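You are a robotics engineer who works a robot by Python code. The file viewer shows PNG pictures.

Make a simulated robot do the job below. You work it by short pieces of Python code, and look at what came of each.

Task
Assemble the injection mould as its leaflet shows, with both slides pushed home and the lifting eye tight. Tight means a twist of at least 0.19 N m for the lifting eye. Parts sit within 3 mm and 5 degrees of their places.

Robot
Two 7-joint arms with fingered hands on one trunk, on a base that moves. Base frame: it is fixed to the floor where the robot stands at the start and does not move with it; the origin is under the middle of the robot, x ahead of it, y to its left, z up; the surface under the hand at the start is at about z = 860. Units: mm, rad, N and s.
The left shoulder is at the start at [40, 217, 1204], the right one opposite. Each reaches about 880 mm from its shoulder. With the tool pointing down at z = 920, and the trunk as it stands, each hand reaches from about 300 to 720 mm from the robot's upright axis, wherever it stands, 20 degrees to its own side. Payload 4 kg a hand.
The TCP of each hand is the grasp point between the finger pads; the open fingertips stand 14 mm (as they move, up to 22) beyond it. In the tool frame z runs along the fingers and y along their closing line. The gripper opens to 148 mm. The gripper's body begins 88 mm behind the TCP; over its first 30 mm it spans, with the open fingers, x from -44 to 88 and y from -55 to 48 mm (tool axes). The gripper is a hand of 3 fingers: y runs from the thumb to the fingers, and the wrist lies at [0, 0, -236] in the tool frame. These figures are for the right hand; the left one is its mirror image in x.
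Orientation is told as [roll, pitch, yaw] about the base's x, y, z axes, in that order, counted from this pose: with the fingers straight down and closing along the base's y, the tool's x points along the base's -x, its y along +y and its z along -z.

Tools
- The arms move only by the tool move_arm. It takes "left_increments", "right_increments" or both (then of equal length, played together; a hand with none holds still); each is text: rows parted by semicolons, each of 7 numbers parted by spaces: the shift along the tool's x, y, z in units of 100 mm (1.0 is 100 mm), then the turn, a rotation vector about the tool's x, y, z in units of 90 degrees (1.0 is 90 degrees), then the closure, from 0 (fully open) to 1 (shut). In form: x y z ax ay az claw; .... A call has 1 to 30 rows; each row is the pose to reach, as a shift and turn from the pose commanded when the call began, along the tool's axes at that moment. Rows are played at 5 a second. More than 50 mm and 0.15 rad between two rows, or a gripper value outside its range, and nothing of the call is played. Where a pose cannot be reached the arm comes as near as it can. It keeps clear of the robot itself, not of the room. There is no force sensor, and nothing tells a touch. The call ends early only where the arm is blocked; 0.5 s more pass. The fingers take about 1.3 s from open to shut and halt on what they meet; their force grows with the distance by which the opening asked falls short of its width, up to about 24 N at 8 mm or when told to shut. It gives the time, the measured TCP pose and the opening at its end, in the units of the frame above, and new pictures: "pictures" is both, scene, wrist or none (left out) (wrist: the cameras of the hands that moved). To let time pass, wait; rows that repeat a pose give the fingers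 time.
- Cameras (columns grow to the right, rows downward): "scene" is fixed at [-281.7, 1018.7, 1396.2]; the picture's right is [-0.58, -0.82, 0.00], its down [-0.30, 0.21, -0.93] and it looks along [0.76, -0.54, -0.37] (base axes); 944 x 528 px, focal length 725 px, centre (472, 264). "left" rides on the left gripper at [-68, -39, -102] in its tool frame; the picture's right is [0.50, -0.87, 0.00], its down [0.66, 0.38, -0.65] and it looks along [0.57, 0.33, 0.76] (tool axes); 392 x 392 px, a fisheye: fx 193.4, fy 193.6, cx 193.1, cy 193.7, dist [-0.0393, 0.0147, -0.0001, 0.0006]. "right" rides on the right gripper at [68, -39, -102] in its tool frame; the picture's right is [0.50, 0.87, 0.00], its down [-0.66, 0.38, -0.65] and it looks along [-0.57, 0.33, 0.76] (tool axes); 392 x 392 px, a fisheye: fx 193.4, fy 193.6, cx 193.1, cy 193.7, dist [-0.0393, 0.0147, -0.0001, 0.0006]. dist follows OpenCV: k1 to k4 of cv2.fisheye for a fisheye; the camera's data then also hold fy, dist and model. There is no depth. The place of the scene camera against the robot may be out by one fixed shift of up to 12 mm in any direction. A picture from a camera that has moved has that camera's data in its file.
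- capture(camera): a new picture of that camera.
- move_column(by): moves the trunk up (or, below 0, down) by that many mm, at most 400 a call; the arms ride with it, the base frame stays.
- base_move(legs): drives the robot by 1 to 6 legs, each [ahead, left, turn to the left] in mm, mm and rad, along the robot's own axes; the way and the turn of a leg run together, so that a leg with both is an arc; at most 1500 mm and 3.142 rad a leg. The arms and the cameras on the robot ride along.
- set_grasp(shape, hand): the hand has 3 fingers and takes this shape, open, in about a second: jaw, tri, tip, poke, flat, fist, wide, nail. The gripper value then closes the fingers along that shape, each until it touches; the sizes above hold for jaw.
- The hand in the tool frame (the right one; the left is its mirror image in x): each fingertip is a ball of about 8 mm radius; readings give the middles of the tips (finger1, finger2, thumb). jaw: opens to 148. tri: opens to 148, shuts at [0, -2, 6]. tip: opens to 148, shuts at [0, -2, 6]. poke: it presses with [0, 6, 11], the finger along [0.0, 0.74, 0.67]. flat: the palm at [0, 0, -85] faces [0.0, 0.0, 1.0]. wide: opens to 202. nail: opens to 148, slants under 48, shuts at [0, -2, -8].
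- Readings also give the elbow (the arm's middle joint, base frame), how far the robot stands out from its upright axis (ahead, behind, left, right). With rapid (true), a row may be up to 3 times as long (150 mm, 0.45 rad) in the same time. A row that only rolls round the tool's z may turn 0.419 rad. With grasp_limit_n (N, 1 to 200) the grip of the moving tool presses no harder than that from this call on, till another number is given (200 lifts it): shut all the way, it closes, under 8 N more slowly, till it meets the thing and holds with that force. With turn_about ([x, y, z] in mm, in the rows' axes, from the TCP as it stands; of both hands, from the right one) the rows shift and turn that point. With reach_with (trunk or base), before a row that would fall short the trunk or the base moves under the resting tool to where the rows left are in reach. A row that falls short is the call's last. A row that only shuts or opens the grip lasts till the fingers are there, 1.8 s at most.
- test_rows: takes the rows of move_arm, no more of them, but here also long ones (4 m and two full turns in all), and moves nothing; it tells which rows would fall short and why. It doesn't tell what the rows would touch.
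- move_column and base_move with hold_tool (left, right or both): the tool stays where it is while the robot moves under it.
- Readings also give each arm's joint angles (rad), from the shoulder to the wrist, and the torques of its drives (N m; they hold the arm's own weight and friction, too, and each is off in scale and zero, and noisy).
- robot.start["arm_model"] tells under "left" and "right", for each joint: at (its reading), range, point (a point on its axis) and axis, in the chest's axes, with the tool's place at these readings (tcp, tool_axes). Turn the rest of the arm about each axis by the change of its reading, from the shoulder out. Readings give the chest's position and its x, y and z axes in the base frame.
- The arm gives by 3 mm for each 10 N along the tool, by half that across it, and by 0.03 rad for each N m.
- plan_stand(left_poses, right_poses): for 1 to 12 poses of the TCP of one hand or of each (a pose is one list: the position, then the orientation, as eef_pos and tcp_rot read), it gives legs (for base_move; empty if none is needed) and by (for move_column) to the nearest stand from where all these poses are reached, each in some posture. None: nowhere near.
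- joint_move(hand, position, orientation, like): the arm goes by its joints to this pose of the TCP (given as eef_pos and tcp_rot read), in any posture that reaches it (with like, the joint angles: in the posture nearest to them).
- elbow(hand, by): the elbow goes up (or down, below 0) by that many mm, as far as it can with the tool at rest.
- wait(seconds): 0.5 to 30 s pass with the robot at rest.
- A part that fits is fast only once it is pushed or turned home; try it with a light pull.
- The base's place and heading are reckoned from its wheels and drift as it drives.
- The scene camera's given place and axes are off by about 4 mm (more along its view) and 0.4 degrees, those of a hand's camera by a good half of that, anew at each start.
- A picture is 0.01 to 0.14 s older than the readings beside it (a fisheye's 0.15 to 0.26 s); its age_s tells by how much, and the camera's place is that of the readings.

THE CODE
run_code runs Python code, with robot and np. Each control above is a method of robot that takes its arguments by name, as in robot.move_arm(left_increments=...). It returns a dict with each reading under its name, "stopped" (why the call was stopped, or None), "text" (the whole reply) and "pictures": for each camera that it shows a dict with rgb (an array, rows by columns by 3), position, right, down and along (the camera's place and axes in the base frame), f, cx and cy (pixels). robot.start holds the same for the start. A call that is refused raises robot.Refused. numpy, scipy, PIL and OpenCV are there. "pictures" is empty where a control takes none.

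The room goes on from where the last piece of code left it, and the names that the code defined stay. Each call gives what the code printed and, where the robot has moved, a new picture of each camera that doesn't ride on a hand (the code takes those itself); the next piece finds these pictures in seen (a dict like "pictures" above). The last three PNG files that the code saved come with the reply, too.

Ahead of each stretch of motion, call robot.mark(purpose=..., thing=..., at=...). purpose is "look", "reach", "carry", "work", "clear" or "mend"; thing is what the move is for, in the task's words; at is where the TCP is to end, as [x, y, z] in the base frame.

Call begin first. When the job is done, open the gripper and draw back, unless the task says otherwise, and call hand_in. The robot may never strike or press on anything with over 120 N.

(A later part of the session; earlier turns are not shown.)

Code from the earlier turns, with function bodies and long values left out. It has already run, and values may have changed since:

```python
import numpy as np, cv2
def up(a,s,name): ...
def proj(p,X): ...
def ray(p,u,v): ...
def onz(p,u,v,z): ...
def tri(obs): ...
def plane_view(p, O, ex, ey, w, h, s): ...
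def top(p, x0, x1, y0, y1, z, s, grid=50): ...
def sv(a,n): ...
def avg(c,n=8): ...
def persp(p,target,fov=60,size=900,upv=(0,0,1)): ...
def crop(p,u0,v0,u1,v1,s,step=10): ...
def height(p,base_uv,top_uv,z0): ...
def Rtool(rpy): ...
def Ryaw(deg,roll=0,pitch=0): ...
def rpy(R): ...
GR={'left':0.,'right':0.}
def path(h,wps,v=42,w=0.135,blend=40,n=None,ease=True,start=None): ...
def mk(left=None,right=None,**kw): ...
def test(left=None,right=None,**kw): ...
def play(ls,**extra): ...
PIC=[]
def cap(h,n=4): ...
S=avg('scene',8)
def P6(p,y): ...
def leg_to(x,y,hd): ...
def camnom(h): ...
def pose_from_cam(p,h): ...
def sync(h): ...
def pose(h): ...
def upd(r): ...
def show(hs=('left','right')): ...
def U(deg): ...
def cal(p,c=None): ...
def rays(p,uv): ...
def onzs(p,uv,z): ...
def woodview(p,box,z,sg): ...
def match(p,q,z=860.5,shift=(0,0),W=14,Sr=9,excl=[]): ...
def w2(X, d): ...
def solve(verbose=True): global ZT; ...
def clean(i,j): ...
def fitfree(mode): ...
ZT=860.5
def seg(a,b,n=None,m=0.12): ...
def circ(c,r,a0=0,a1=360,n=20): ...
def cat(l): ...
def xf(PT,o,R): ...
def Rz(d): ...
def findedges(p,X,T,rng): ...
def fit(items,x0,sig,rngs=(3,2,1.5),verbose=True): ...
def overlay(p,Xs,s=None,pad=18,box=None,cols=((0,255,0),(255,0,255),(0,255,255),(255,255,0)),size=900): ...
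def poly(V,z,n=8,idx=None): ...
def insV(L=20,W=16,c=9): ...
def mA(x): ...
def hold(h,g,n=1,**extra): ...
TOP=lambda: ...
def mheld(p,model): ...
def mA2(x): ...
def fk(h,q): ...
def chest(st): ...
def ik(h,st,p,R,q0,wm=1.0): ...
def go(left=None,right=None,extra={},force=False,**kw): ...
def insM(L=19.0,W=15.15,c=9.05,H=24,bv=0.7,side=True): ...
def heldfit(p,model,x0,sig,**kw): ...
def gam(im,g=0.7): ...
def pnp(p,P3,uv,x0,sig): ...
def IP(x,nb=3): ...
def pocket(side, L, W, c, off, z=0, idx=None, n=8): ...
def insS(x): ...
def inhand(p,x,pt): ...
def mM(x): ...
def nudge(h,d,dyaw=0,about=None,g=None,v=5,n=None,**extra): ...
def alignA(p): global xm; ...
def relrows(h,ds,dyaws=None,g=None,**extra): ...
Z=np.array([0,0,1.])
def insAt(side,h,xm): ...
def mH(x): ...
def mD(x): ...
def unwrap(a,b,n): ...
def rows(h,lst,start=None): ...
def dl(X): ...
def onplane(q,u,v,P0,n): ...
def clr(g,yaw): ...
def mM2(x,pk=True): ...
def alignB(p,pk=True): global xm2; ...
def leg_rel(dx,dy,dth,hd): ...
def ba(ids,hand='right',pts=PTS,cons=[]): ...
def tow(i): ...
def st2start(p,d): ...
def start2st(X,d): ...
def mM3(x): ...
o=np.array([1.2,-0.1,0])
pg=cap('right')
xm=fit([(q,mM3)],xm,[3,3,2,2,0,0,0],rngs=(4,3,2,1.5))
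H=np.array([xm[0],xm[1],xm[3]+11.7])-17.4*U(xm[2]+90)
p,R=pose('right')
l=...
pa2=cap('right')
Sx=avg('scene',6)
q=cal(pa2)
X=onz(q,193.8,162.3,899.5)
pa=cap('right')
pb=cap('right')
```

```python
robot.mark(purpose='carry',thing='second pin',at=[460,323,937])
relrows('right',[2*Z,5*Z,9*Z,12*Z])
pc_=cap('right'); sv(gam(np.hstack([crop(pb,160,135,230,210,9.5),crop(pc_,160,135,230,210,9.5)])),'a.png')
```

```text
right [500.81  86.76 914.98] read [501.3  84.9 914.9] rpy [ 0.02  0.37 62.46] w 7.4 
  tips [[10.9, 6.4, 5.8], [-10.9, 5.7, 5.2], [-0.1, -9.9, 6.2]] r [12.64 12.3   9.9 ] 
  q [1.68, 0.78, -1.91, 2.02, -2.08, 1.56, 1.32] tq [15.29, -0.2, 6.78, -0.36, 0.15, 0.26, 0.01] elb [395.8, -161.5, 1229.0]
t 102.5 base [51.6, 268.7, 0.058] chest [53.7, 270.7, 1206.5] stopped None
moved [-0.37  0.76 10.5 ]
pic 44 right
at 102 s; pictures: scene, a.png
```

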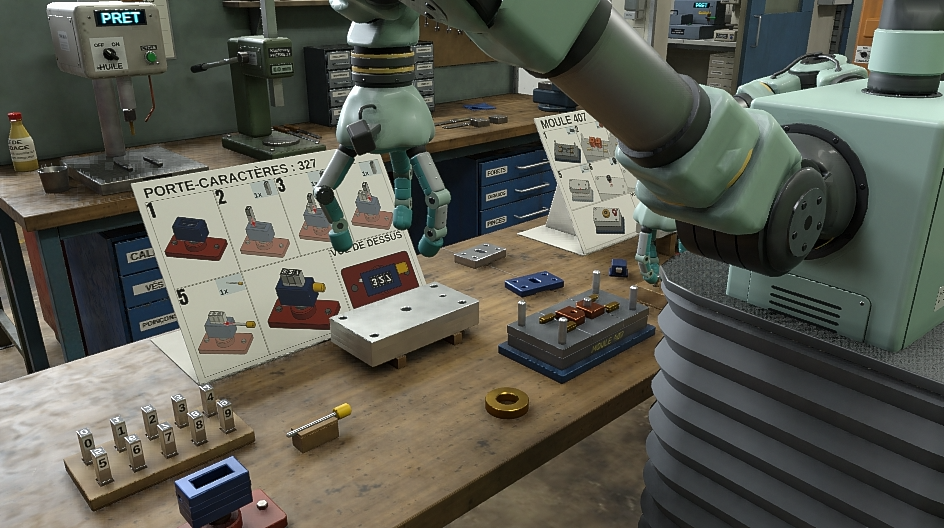

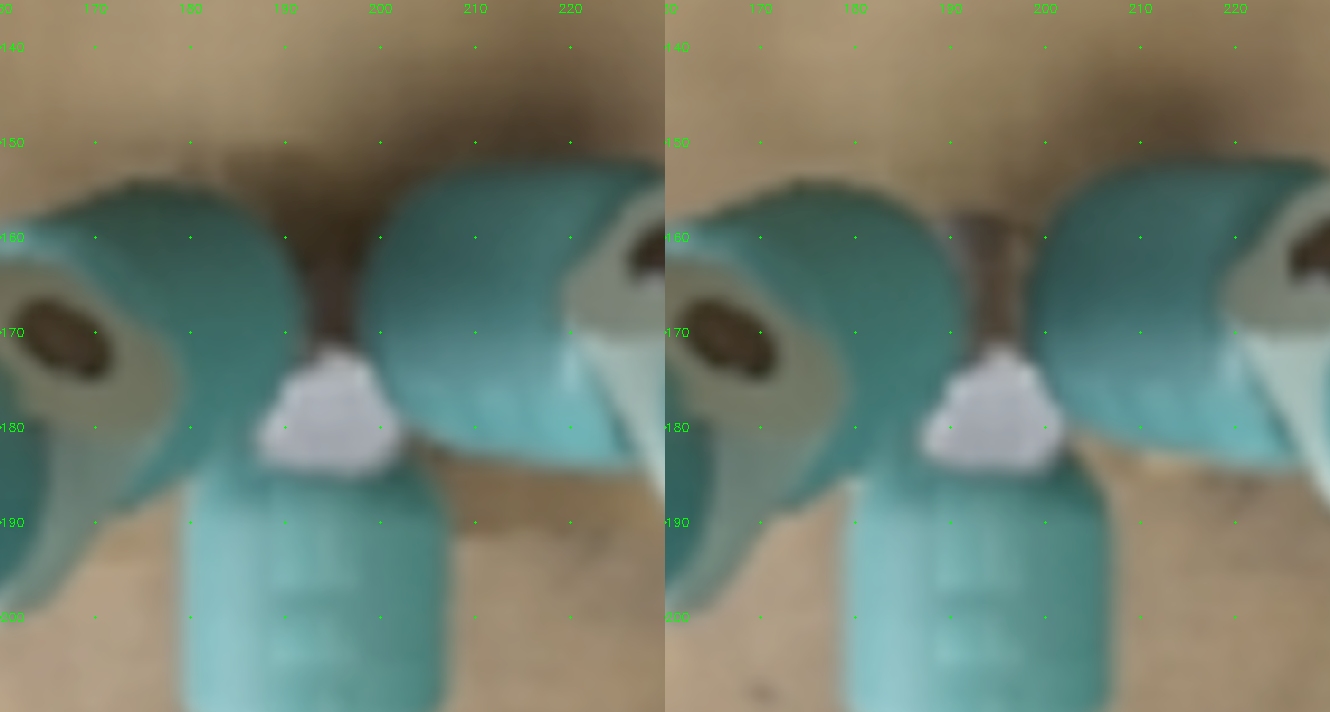

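```python
p,R=pose('right')
r=go(right=[(p+[0,0,18],None,None,9),([495,105,992],Ryaw(63),None,26),([461.5,324,995],Ryaw(66.5),None,36),([461.5,324,957],None,None,16)],blend=30)
pe=cap('right'); Sx=avg('scene',6); q=cal(pe)
def mM4(x):
    PW,PL,sm=54.1,104.1,36.55
    l=[seg([PW,-75,0],[PW,30,0],14),seg([-PW,-75,0],[-PW,30,0],14),seg([-PW,-sm,0],[-27,-sm,0],5),seg([PW,-sm,0],[27,-sm,0],5),seg([-PW,-PL,0],[PW,-PL,0],14),
       xf(poly(insV(19.5,15.6,9.65),11.5,idx=[0]),[0,-18.76,0],np.eye(3))]
    return xf(cat(l),[x[0],x[1],x[3]],Rz(x[2]))
xm=fit([(q,mM4)],xm[:4],[3,3,2,2],rngs=(4,3,2,1.5))
H=np.array([xm[0],xm[1],xm[3]+11.7])+17.4*U(xm[2]+90); print('hole-tcp',H-pe['tcp0'],proj(q,H))
sv(np.hstack([gam(crop(pe,165,125,225,195,10)),crop(Sx,555,278,600,323,15.56)[:700]]),'a.png'); sv(overlay(q,[mM4(xm)[0]],size=700),'b.png')
```

```text
right [463.01 326.51 957.44] read [462.5 326.3 958.6] rpy [ 0.04 -0.09 66.32] w 7.4 
  tips [[10.9, 6.4, 5.8], [-10.9, 5.7, 5.2], [-0.1, -9.9, 6.2]] r [12.64 12.3   9.9 ] 
  q [1.7, 0.16, -1.76, 1.83, -1.98, 1.65, 1.63] tq [16.23, 1.33, 6.93, -1.33, -0.12, 0.02, 0.02] elb [466.9, 49.6, 1246.0]
t 106.0 base [51.6, 268.7, 0.06] chest [54.8, 271.7, 1204.0] stopped None
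pic 45 right
fit [461.94 305.63   7.21 908.7 ] n 53 med|r| px 0.18
hole-tcp [ -3.25  -3.62 -37.03] [196.25 150.4 ]
at 106 s; pictures: scene, a.png, b.png
```

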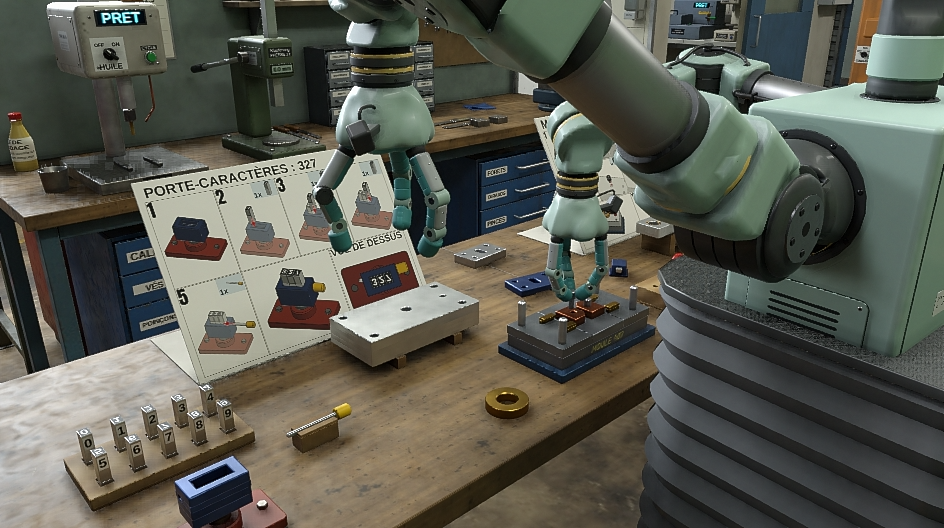

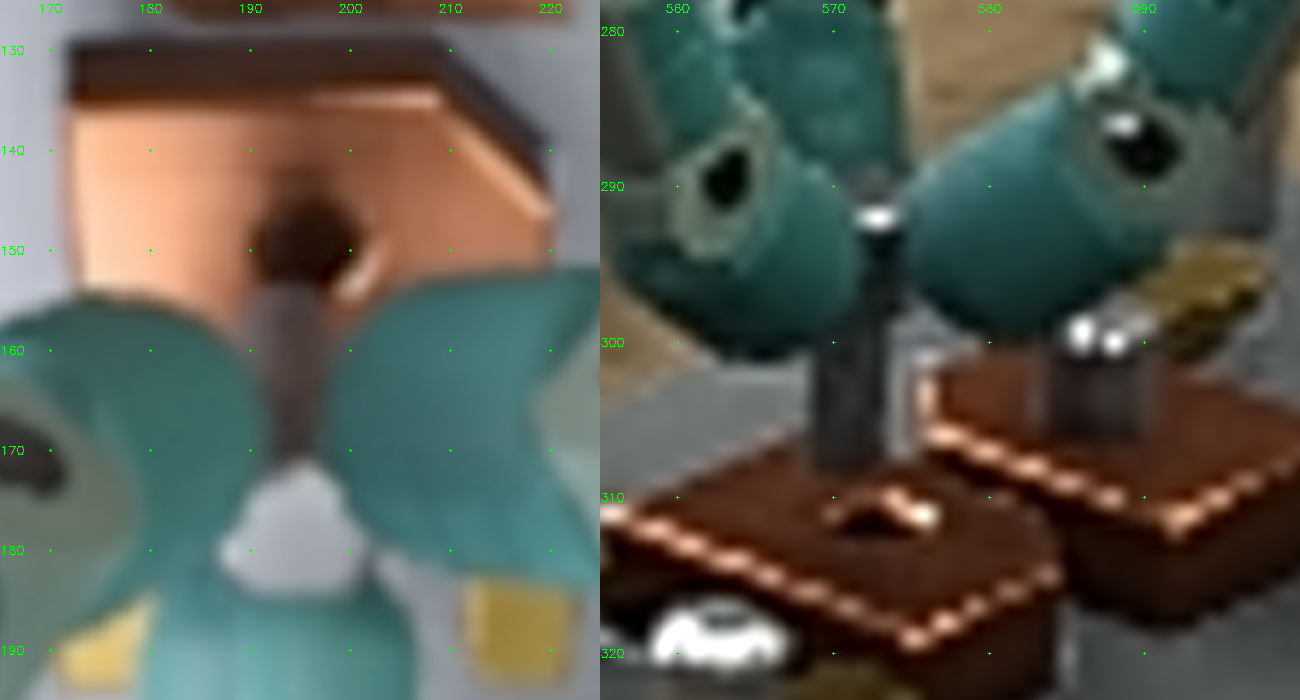

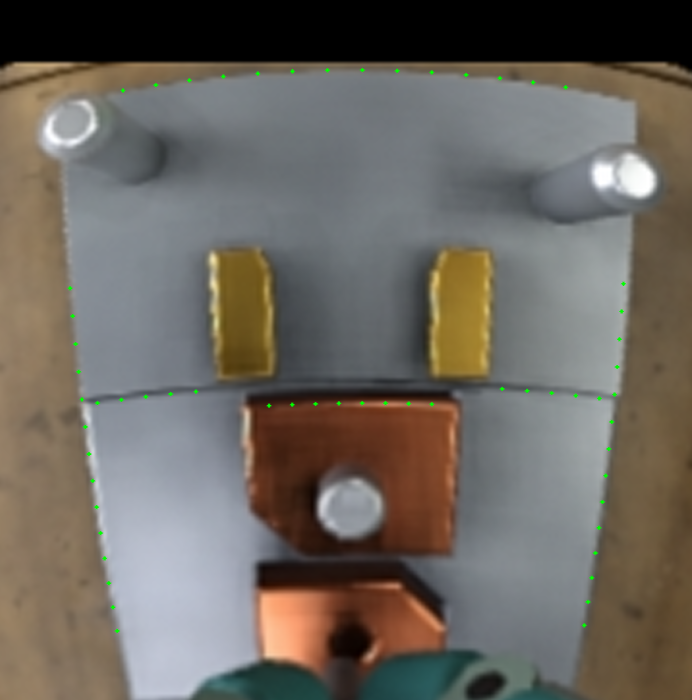

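```python
nudge('right',[-2.1,-2.5,-3.5],n=2)
pf=cap('right'); Sx=avg('scene',6); q=cal(pf)
xm=fit([(q,mM4)],xm[:4],[3,3,2,2],rngs=(4,3,2,1.5))
H=np.array([xm[0],xm[1],xm[3]+11.7])+17.4*U(xm[2]+90); print('hole-tcp',H-pf['tcp0'],proj(q,H))
sv(np.hstack([gam(crop(pf,165,125,225,195,10)),crop(Sx,555,278,600,323,15.56)[:700]]),'a.png')
```

```text
right [460.88 323.95 955.44] read [461.1 322.3 955.2] rpy [ 0.03 -0.19 66.34] w 7.4 
  tips [[10.9, 6.4, 5.8], [-10.9, 5.7, 5.2], [-0.1, -9.9, 6.2]] r [12.64 12.3   9.9 ] 
  q [1.7, 0.17, -1.76, 1.85, -1.99, 1.64, 1.64] tq [16.28, 1.2, 6.86, -1.14, -0.13, 0.05, 0.02] elb [464.2, 46.8, 1246.3]
t 107.1 base [51.6, 268.7, 0.058] chest [54.8, 271.7, 1203.9] stopped None
moved [-2.13 -2.56 -2.  ] asked [-2.1 -2.5 -3.5]
pic 46 right
fit [462.34 305.61   7.19 909.46] n 59 med|r| px 0.13
hole-tcp [ -0.72  -1.07 -34.28] [192.86 154.39]
at 107 s; pictures: scene, a.png
```

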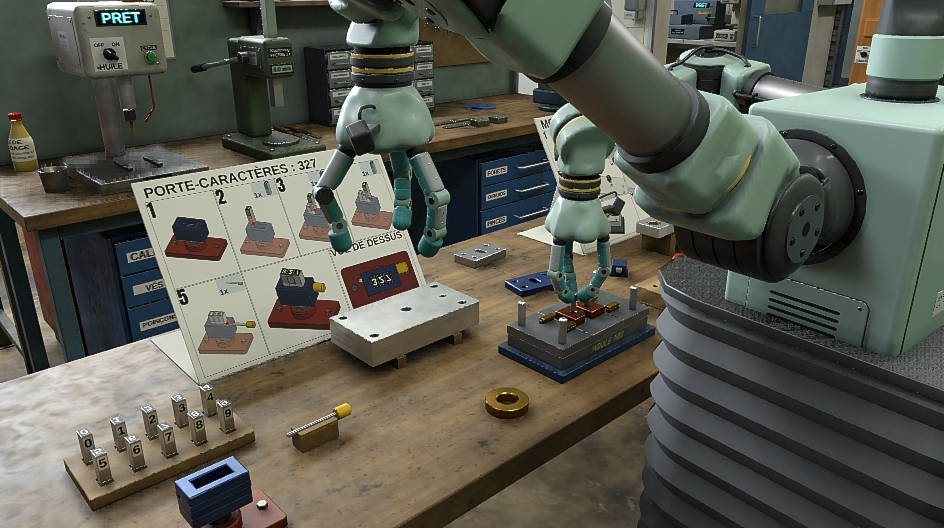

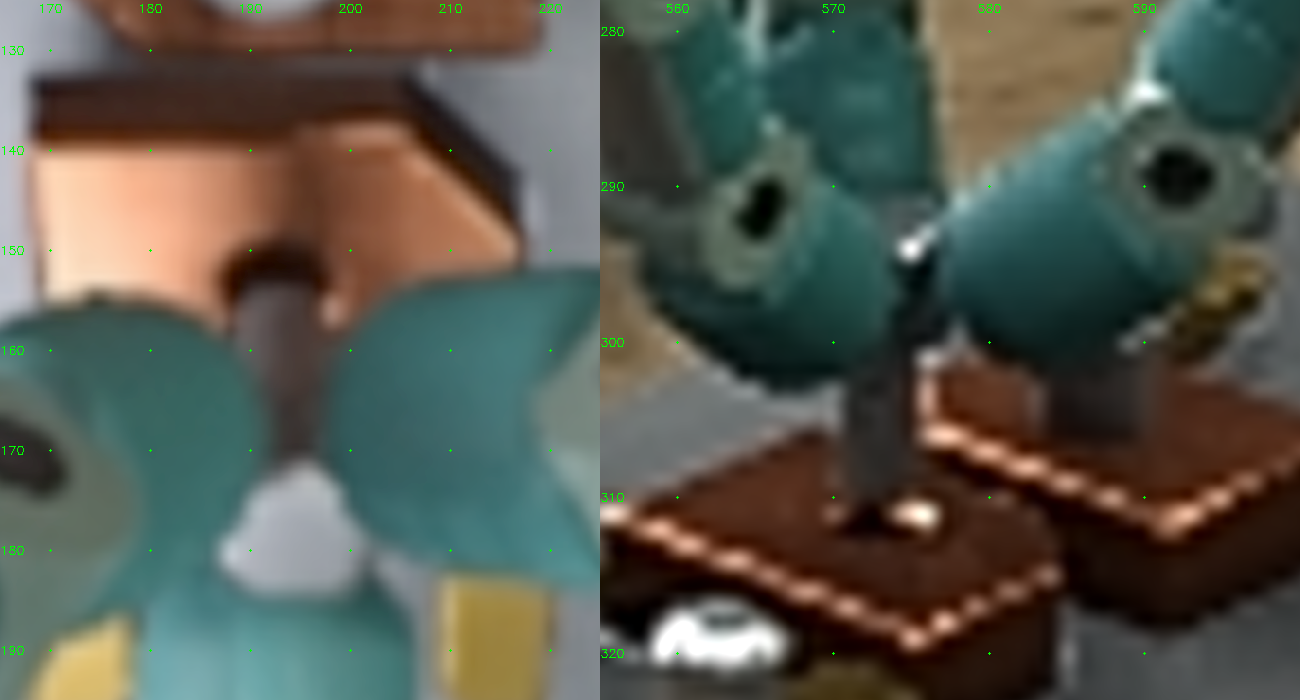

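```python
robot.mark(purpose='work',thing='second pin',at=[461,324,939])
o=np.array([0.4,0,0])
relrows('right',[o-2*Z,o-5*Z,o-9*Z,o-13*Z,o-15*Z])
pg=cap('right'); Sx=avg('scene',6); q=cal(pg)
xm=fit([(q,mM4)],xm[:4],[3,3,2,2],rngs=(4,3,2,1.5))
H=np.array([xm[0],xm[1],xm[3]+11.7])+17.4*U(xm[2]+90); print('hole-tcp',H-pg['tcp0'],proj(q,H))
sv(np.hstack([gam(crop(pg,165,125,225,195,10)),crop(Sx,555,278,600,323,15.56)[:700]]),'a.png')
# mould features in its own frame
def mframe(i,model,x0):
    q=cal(PIC[i]); x=fit([(q,model)],x0,[3,3,2,2]+[0]*(len(x0)-4),rngs=(4,3,2,1.5),verbose=False)
    r=dict(q); r['position']=Rz(-x[2])@(q['position']-[x[0],x[1],x[3]])
    for k in('right','down','along'): r[k]=Rz(-x[2])@q[k]
    return r
F38=mframe(38,mM3,[461.6,305.5,7.2,907.3,54.1,104.14,36.55]); F45=mframe(45,mM4,[462,305.6,7.2,908.7]); F47=mframe(47,mM4,xm)
sv(np.hstack([top(F45,-60,60,-110,-30,9,7,10),top(F45,-60,60,-110,-30,37,7,10)]),'b.png')
sv(np.hstack([top(F38,-60,60,-110,-30,9,7,10),top(F38,-60,60,-110,-30,37,7,10)]),'c.png')
```

```text
right [459.96 321.01 938.94] read [460.3 322.6 938.7] rpy [ 0.06 -0.09 66.34] w 7.4 
  tips [[10.9, 6.4, 5.8], [-9.6, 4.7, 4.5], [-0.1, -9.9, 6.2]] r [12.64 10.69  9.9 ] 
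  q [1.67, 0.17, -1.78, 1.85, -2.02, 1.62, 1.65] tq [15.94, 0.11, 6.61, -1.25, 0.0, 0.06, 0.06] elb [466.8, 45.7, 1232.1]
t 108.5 base [51.6, 268.7, 0.058] chest [54.9, 271.7, 1203.9] stopped None
moved [ -0.92  -2.94 -16.5 ]
pic 47 right
fit [461.01 303.78   7.19 907.95] n 49 med|r| px 0.21
hole-tcp [ -1.13   0.03 -19.29] [193.26 165.61]
at 108 s; pictures: scene, a.png, b.png, c.png
```

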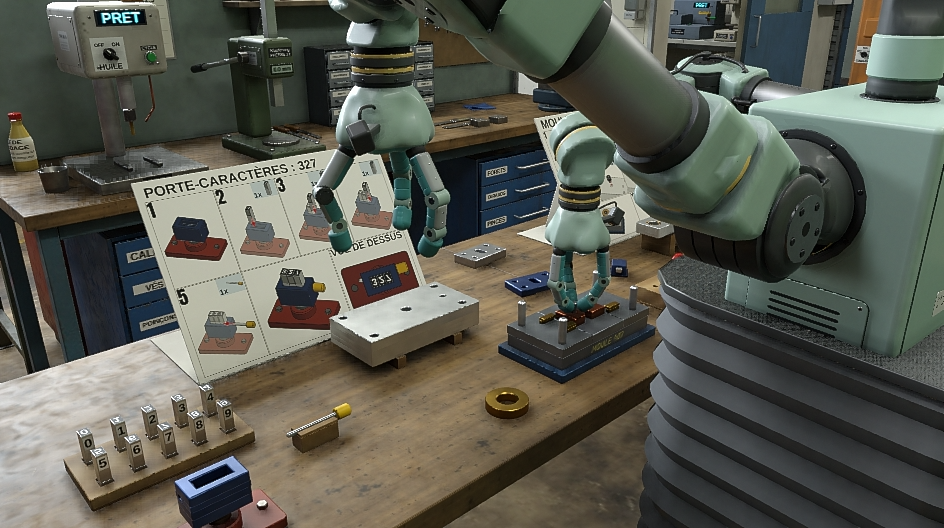

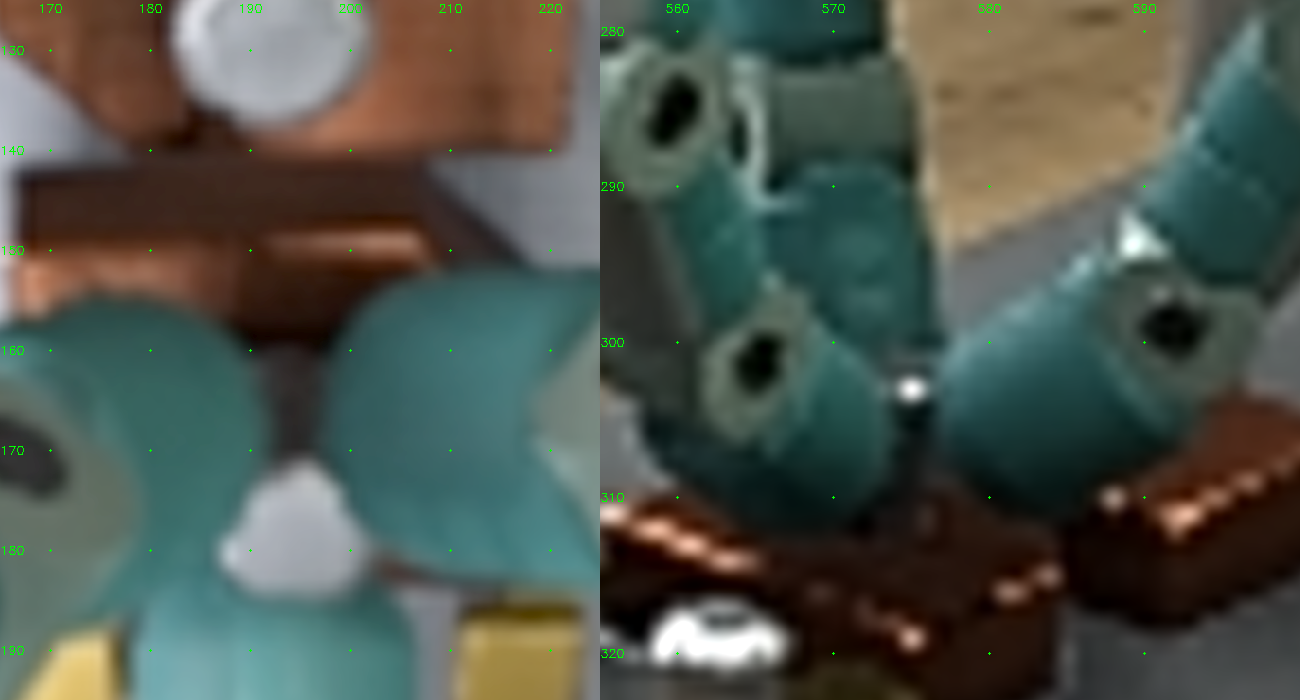

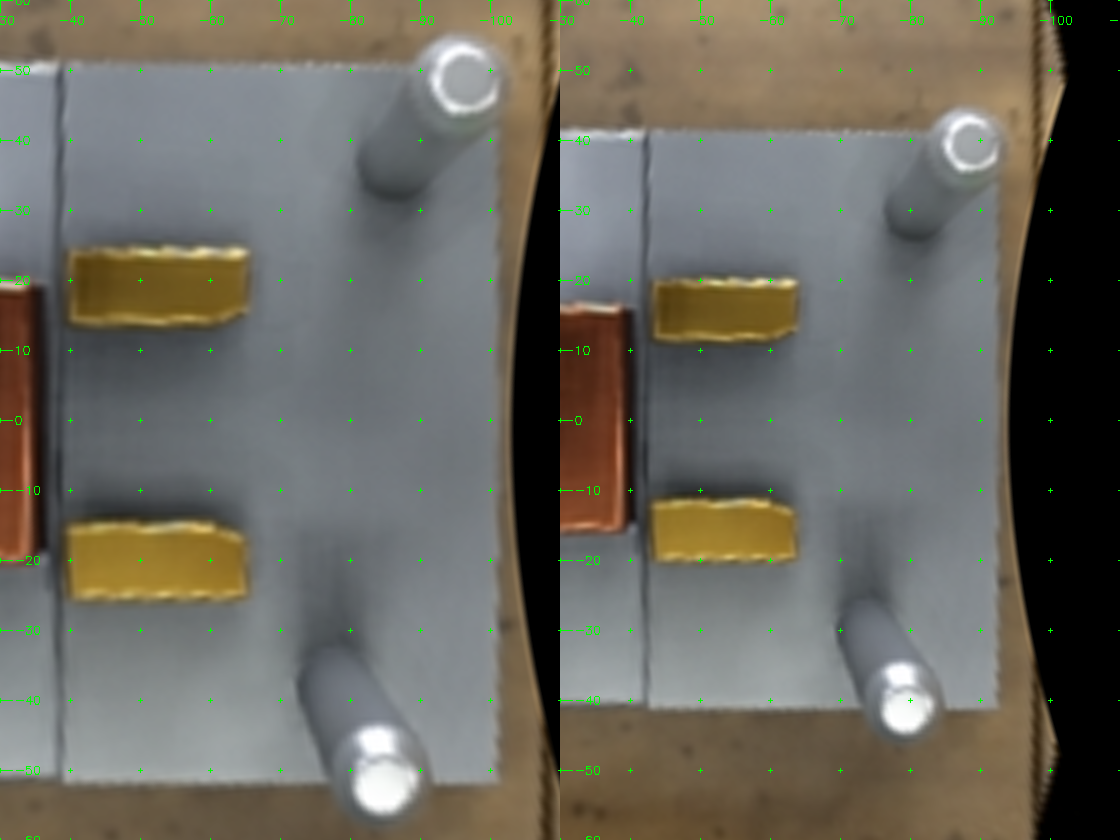

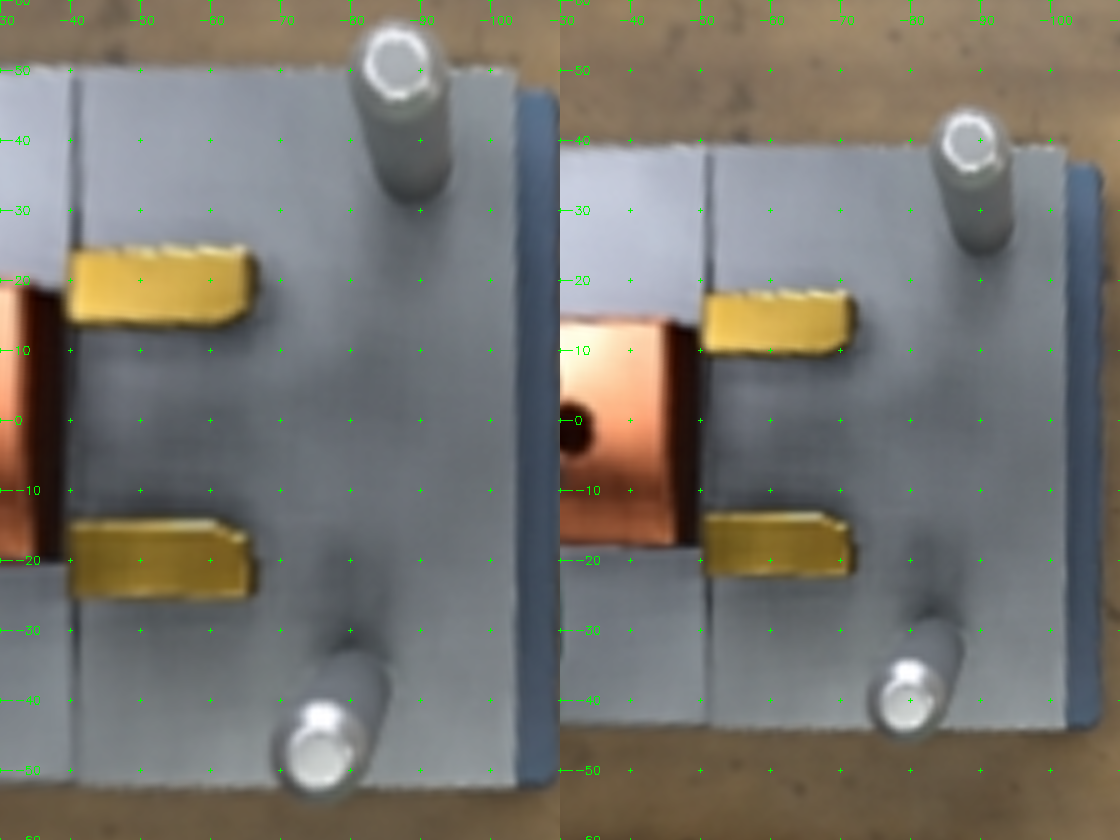

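```python
p,R=pose('right')
robot.mark(purpose='clear',thing='second pin',at=[p[0],p[1],985])
l=[(p,R,0.82),(p+2*Z,R,0.82)]; GR['right']=0.82
l+=path('right',[(p+[2,-3,50],None,None,24),([612,65,985],Ryaw(46),0.62,42),([629,40,930],Ryaw(43),0.6,26)],start=(p+2*Z,R))
play({'right':l})
robot.mark(purpose='reach',thing='first slide',at=[629,40,884])
ps=cap('right'); Sx=avg('scene',6)
sv(np.hstack([gam(crop(ps,140,105,250,215,6.37))[:700],crop(Sx,555,280,605,325,15.56)[:700]]),'a.png'); sv(top(cal(ps),590,670,0,80,881.5,10,10),'b.png')
```

```text
right [628.76  38.38 929.72] read [627.6  38.6 930.9] rpy [-0.2  -0.05 42.97] w 57.7 
  tips [[31.6, 17.3, 6.9], [-32.5, 18.1, 6.3], [0.7, -37.0, 5.6]] r [36.03 37.2  37.01] 
  q [1.7, 0.69, -1.9, 1.47, -1.92, 1.59, 1.16] tq [17.65, -1.1, 6.72, -1.97, -0.13, 0.02, -0.04] elb [412.3, -133.9, 1230.2]
t 112.9 base [51.6, 268.7, 0.058] chest [54.8, 270.8, 1202.9] stopped None
pic 48 right
at 113 s; pictures: scene, a.png, b.png
```

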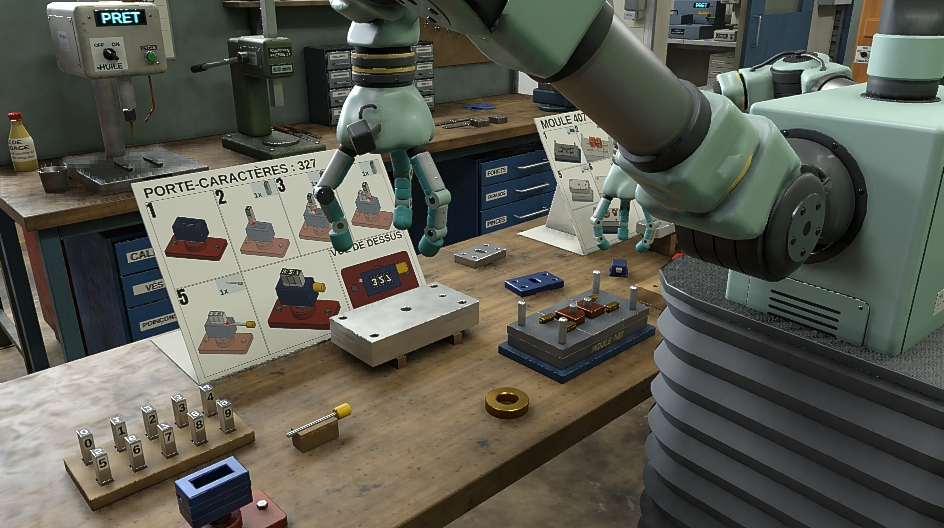

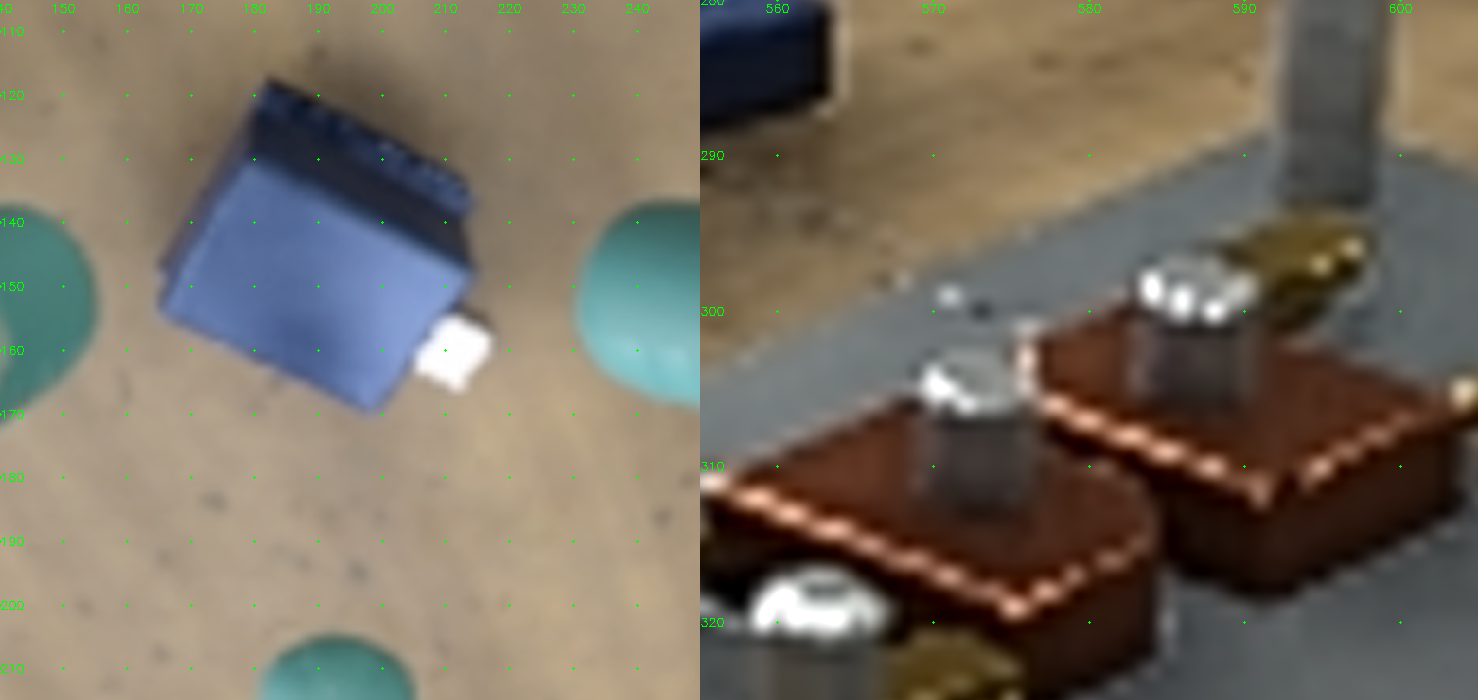

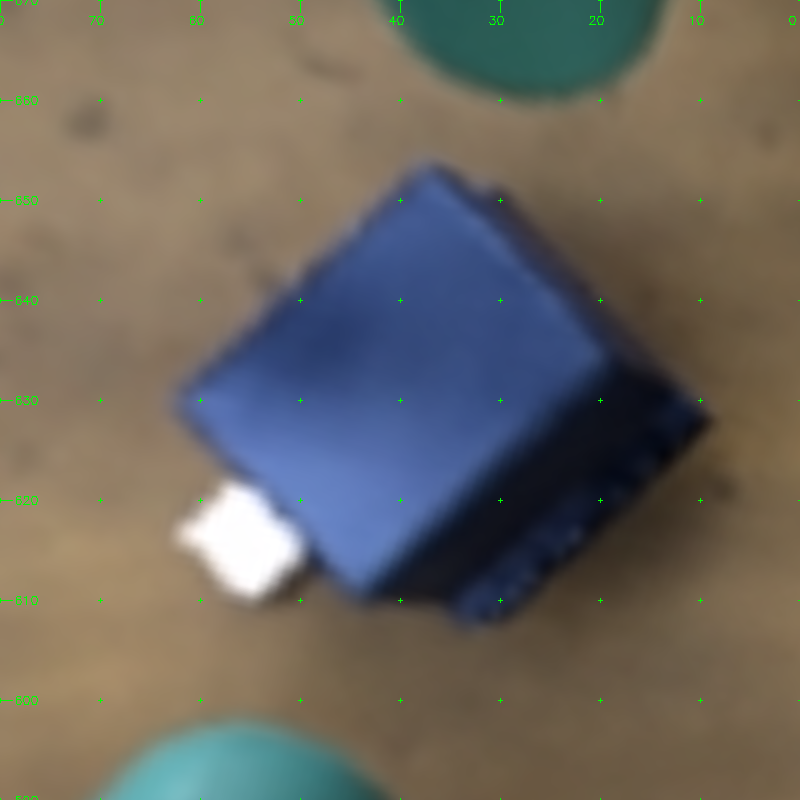

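```python
def sltop(L,W,H): return poly([(-W,-L),(W,-L),(W,L),(-W,L)],H)   # +Y = nose
def mS(x):
    L,W,H,FW=x[3:7]
    return xf(cat([sltop(L,W,H),seg([-FW,-L,0],[-FW,L-5,0]),seg([-FW,-L,0],[W,-L,0])]),[x[0],x[1],ZT],Rz(x[2]))
def mS32(x):
    L,W,H,FW=x[3:7]
    return xf(sltop(L,W,H),[x[7],x[8],ZT],Rz(x[2]))
q=cal(ps)
xs=fit([(q,mS),(cal(PIC[32]),mS32)],[631.8,40.5,43,17.3,13.3,21.5,17.5,629.3,40],[3,3,3,1,1,2,2,3,3],rngs=(2,1.5,1.2))
sv(overlay(q,[mS(xs)[0]],size=700),'a.png')
# nose height from this view and the scene
Sc=dict(Sx); 
for uv in [(211.6,154),(217.3,158),(211.7,166.3)]:
    for z in (16,18,20): print(uv,z,Rz(-xs[2])@(onz(q,*uv,ZT+z)-[xs[0],xs[1],ZT]))
print(height(S,(611.5,276),(611.5,265.5),860.5)); B0=onz(S,618.5,276,860.5)+8*U(133)
for v in (267,268.7,272.7): 
    d=ray(S,618.5,v); t=((B0-S['position'])[:2]@d[:2])/(d[:2]@d[:2]); print(v,S['position'][2]+t*d[2]-860.5)
```

```text
fit [631.54  40.12  42.77  17.92  13.5   22.64  18.01 631.55  41.58] n 79 med|r| px 0.17
(211.6, 154) 16 [-4.56 20.65 16.  ]
(211.6, 154) 18 [-5.41 19.9  18.  ]
(211.6, 154) 20 [-6.26 19.15 20.  ]
(217.3, 158) 16 [-3.74 27.59 16.  ]
(217.3, 158) 18 [-4.6  26.75 18.  ]
(217.3, 158) 20 [-5.46 25.91 20.  ]
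(211.7, 166.3) 16 [ 6.73 28.18 16.  ]
(211.7, 166.3) 18 [ 5.73 27.33 18.  ]
(211.7, 166.3) 20 [ 4.74 26.48 20.  ]
(array([616.88,  58.26, 860.5 ]), np.float64(21.613002089318343))
267 21.668467393987953
268.7 18.20288805597204
272.7 10.024344993989757
at 113 s; pictures: a.png
```

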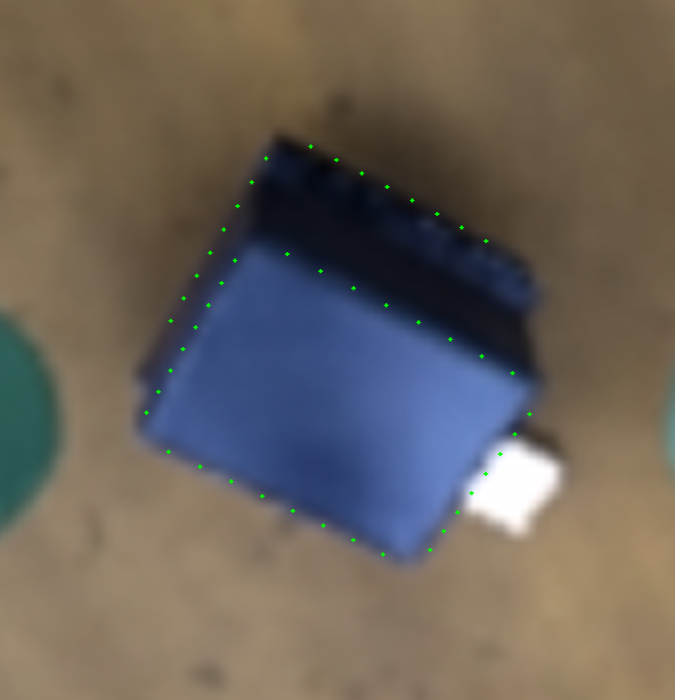

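```python
Sl=np.array([xs[0],xs[1],0]); aS=xs[2]
g=Sl+3*U(aS+90)-0.6*U(aS); g[2]=884.6
r=go(right=[(g,Ryaw(aS-3),0.64,16)])
pa=cap('right')
x=fit([(cal(pa),mS)],xs[:7],[3,3,3,0,0,3,0],rngs=(4,3,2,1.5)); print(Rz(-aS)@(np.array([x[0],x[1],ZT+x[5]])-pa['tcp0']))
sv(gam(overlay(cal(pa),[mS(x)[0]],box=(130,115,260,225),s=6)),'a.png')
```

```text
right [628.85  44.26 886.8 ] read [628.2  42.2 887.3] rpy [-0.03 -0.02 39.76] w 54.2 
  tips [[31.1, 17.3, 6.1], [-30.7, 18.5, 6.0], [0.5, -34.9, 5.9]] r [35.59 35.84 34.9 ] 
  q [1.6, 0.67, -1.89, 1.44, -1.95, 1.52, 1.25] tq [17.37, 0.54, 6.71, -1.16, -0.16, -0.04, 0.04] elb [417.8, -130.7, 1203.1]
t 114.4 base [51.6, 268.7, 0.058] chest [54.9, 270.9, 1202.9] stopped None
pic 49 right
fit [630.91  41.26  40.88  17.92  13.5   21.66  18.01] n 48 med|r| px 0.40
[-0.52 -3.61 -4.63]
at 114 s; pictures: scene, a.png
```

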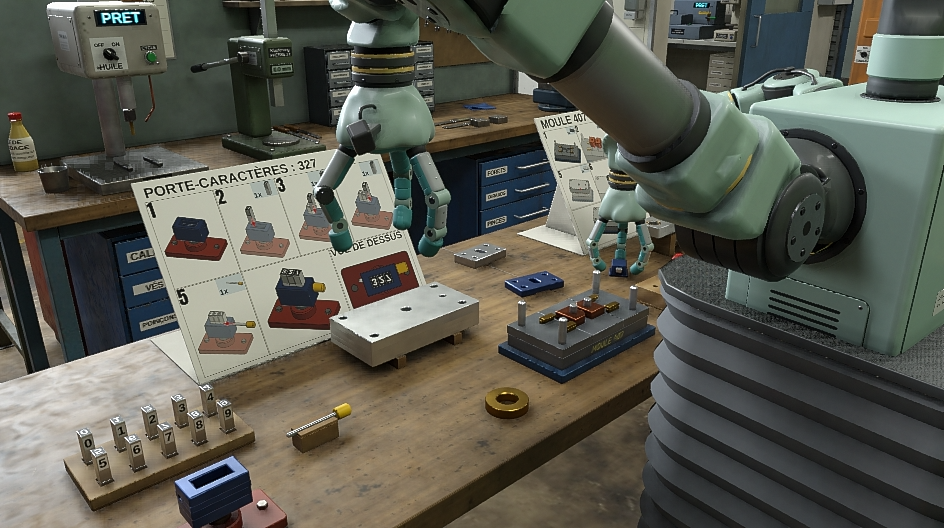

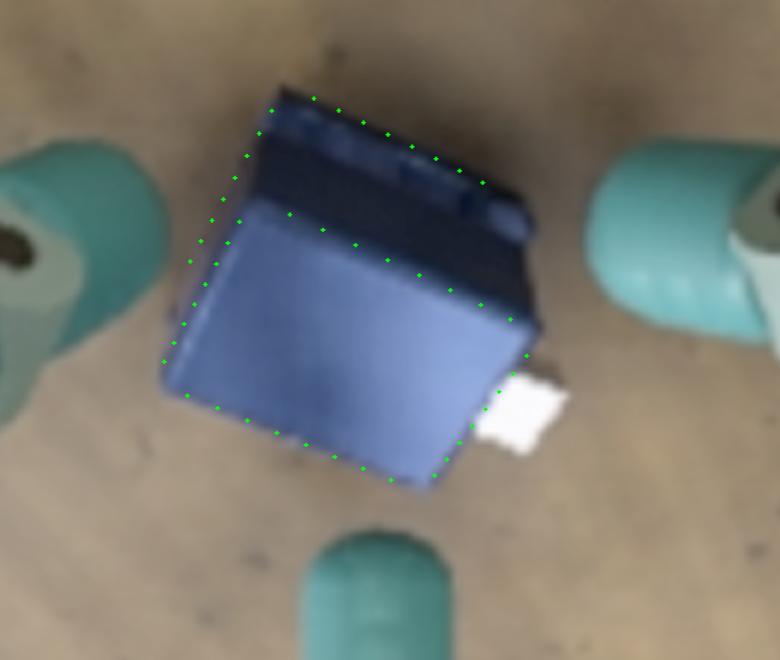

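```python
o=-0.8*U(aS+90)-2.4*Z
relrows('right',[o,o]+[o]*7,g=[0.64,0.66]+[1]*7,grasp_limit_n=18)
pb=cap('right')
x=fit([(cal(pb),mS)],x,[3,3,3,0,0,3,0],rngs=(4,3,2,1.5)); print(Rz(-aS)@(np.array([x[0],x[1],ZT+x[5]])-pb['tcp0']))
sv(gam(overlay(cal(pb),[mS(x)[0]],box=(130,115,260,225),s=6)),'a.png')
```

```text
right [629.81  44.05 883.83] read [628.9  43.1 883. ] rpy [ 0.04 -0.   39.79] w 32.3 
  tips [[19.3, 9.8, 5.4], [-19.4, 8.9, 5.0], [-0.2, -23.4, 4.9]] r [21.65 21.34 23.4 ] 
  q [1.6, 0.67, -1.89, 1.43, -1.95, 1.51, 1.24] tq [18.98, 0.31, 7.06, -1.55, -0.13, 0.07, -0.01] elb [421.7, -130.1, 1202.5]
t 117.0 base [51.6, 268.7, 0.058] chest [55.1, 270.8, 1202.9] stopped None
moved [ 0.96 -0.21 -2.97]
pic 50 right
fit [632.56  41.2   40.16  17.92  13.5   22.76  18.01] n 30 med|r| px 0.45
[ 0.08 -3.96 -0.57]
at 117 s; pictures: scene, a.png
```

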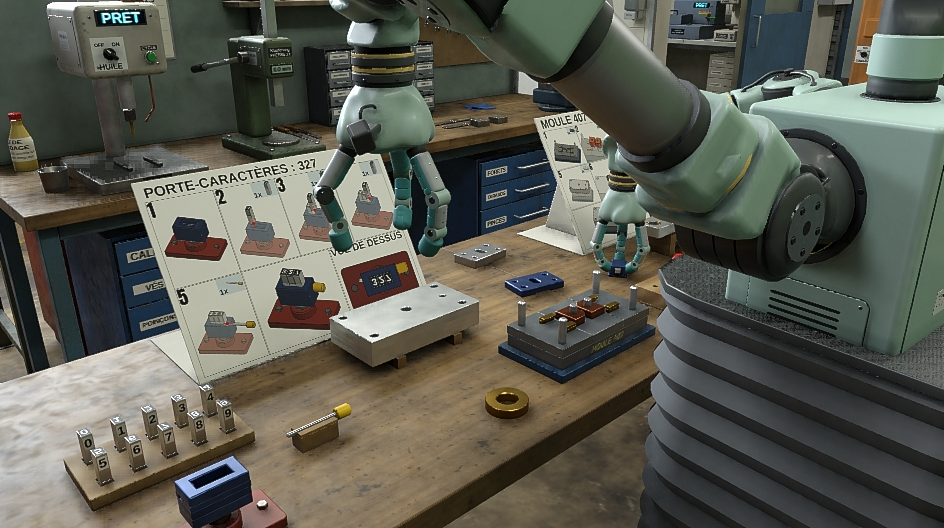

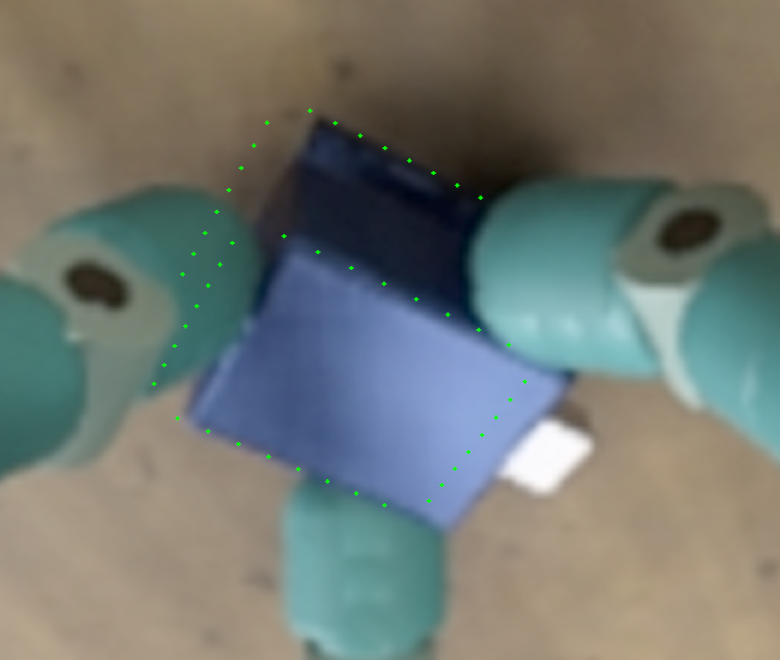

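```python
M3=np.array([461.9,305.3,907.5]); aM=7.2
def mp(X,Y,z=0): return M3+Rz(aM)@np.array([X,Y,z],float)
tg=mp(0,-84,38); print(tg)
p,R=pose('right')
robot.mark(purpose='carry',thing='first slide',at=mp(0,-82,23).tolist())
r=go(right=[(p+[0,0,25],None,None,12),(p+[-25,30,105],Ryaw(33),None,30),(tg+[0,0,45],Ryaw(aM-1.5),None,36),(tg,None,None,16)],blend=35)
pe=cap('right'); up(pe['rgb'],2.5,'a.png'); sv(gam(crop(pe,140,115,260,225,7)),'b.png')
```

```text
[472.43 221.96 945.5 ]
right [472.65 220.94 945.06] read [473.4 221.4 945.5] rpy [-0.11 -0.19  5.77] w 31.6 
  tips [[18.2, 10.5, 5.6], [-18.9, 10.7, 6.6], [0.0, -21.0, 4.6]] r [21.01 21.72 21.  ] 
  q [1.64, 0.45, -1.73, 2.02, -2.1, 1.72, 2.56] tq [16.57, 0.73, 7.25, -0.87, -0.03, 0.05, -0.04] elb [452.3, -56.0, 1223.4]
t 120.6 base [51.6, 268.7, 0.058] chest [55.3, 271.8, 1202.6] stopped None
pic 51 right
at 121 s; pictures: scene, a.png, b.png
```

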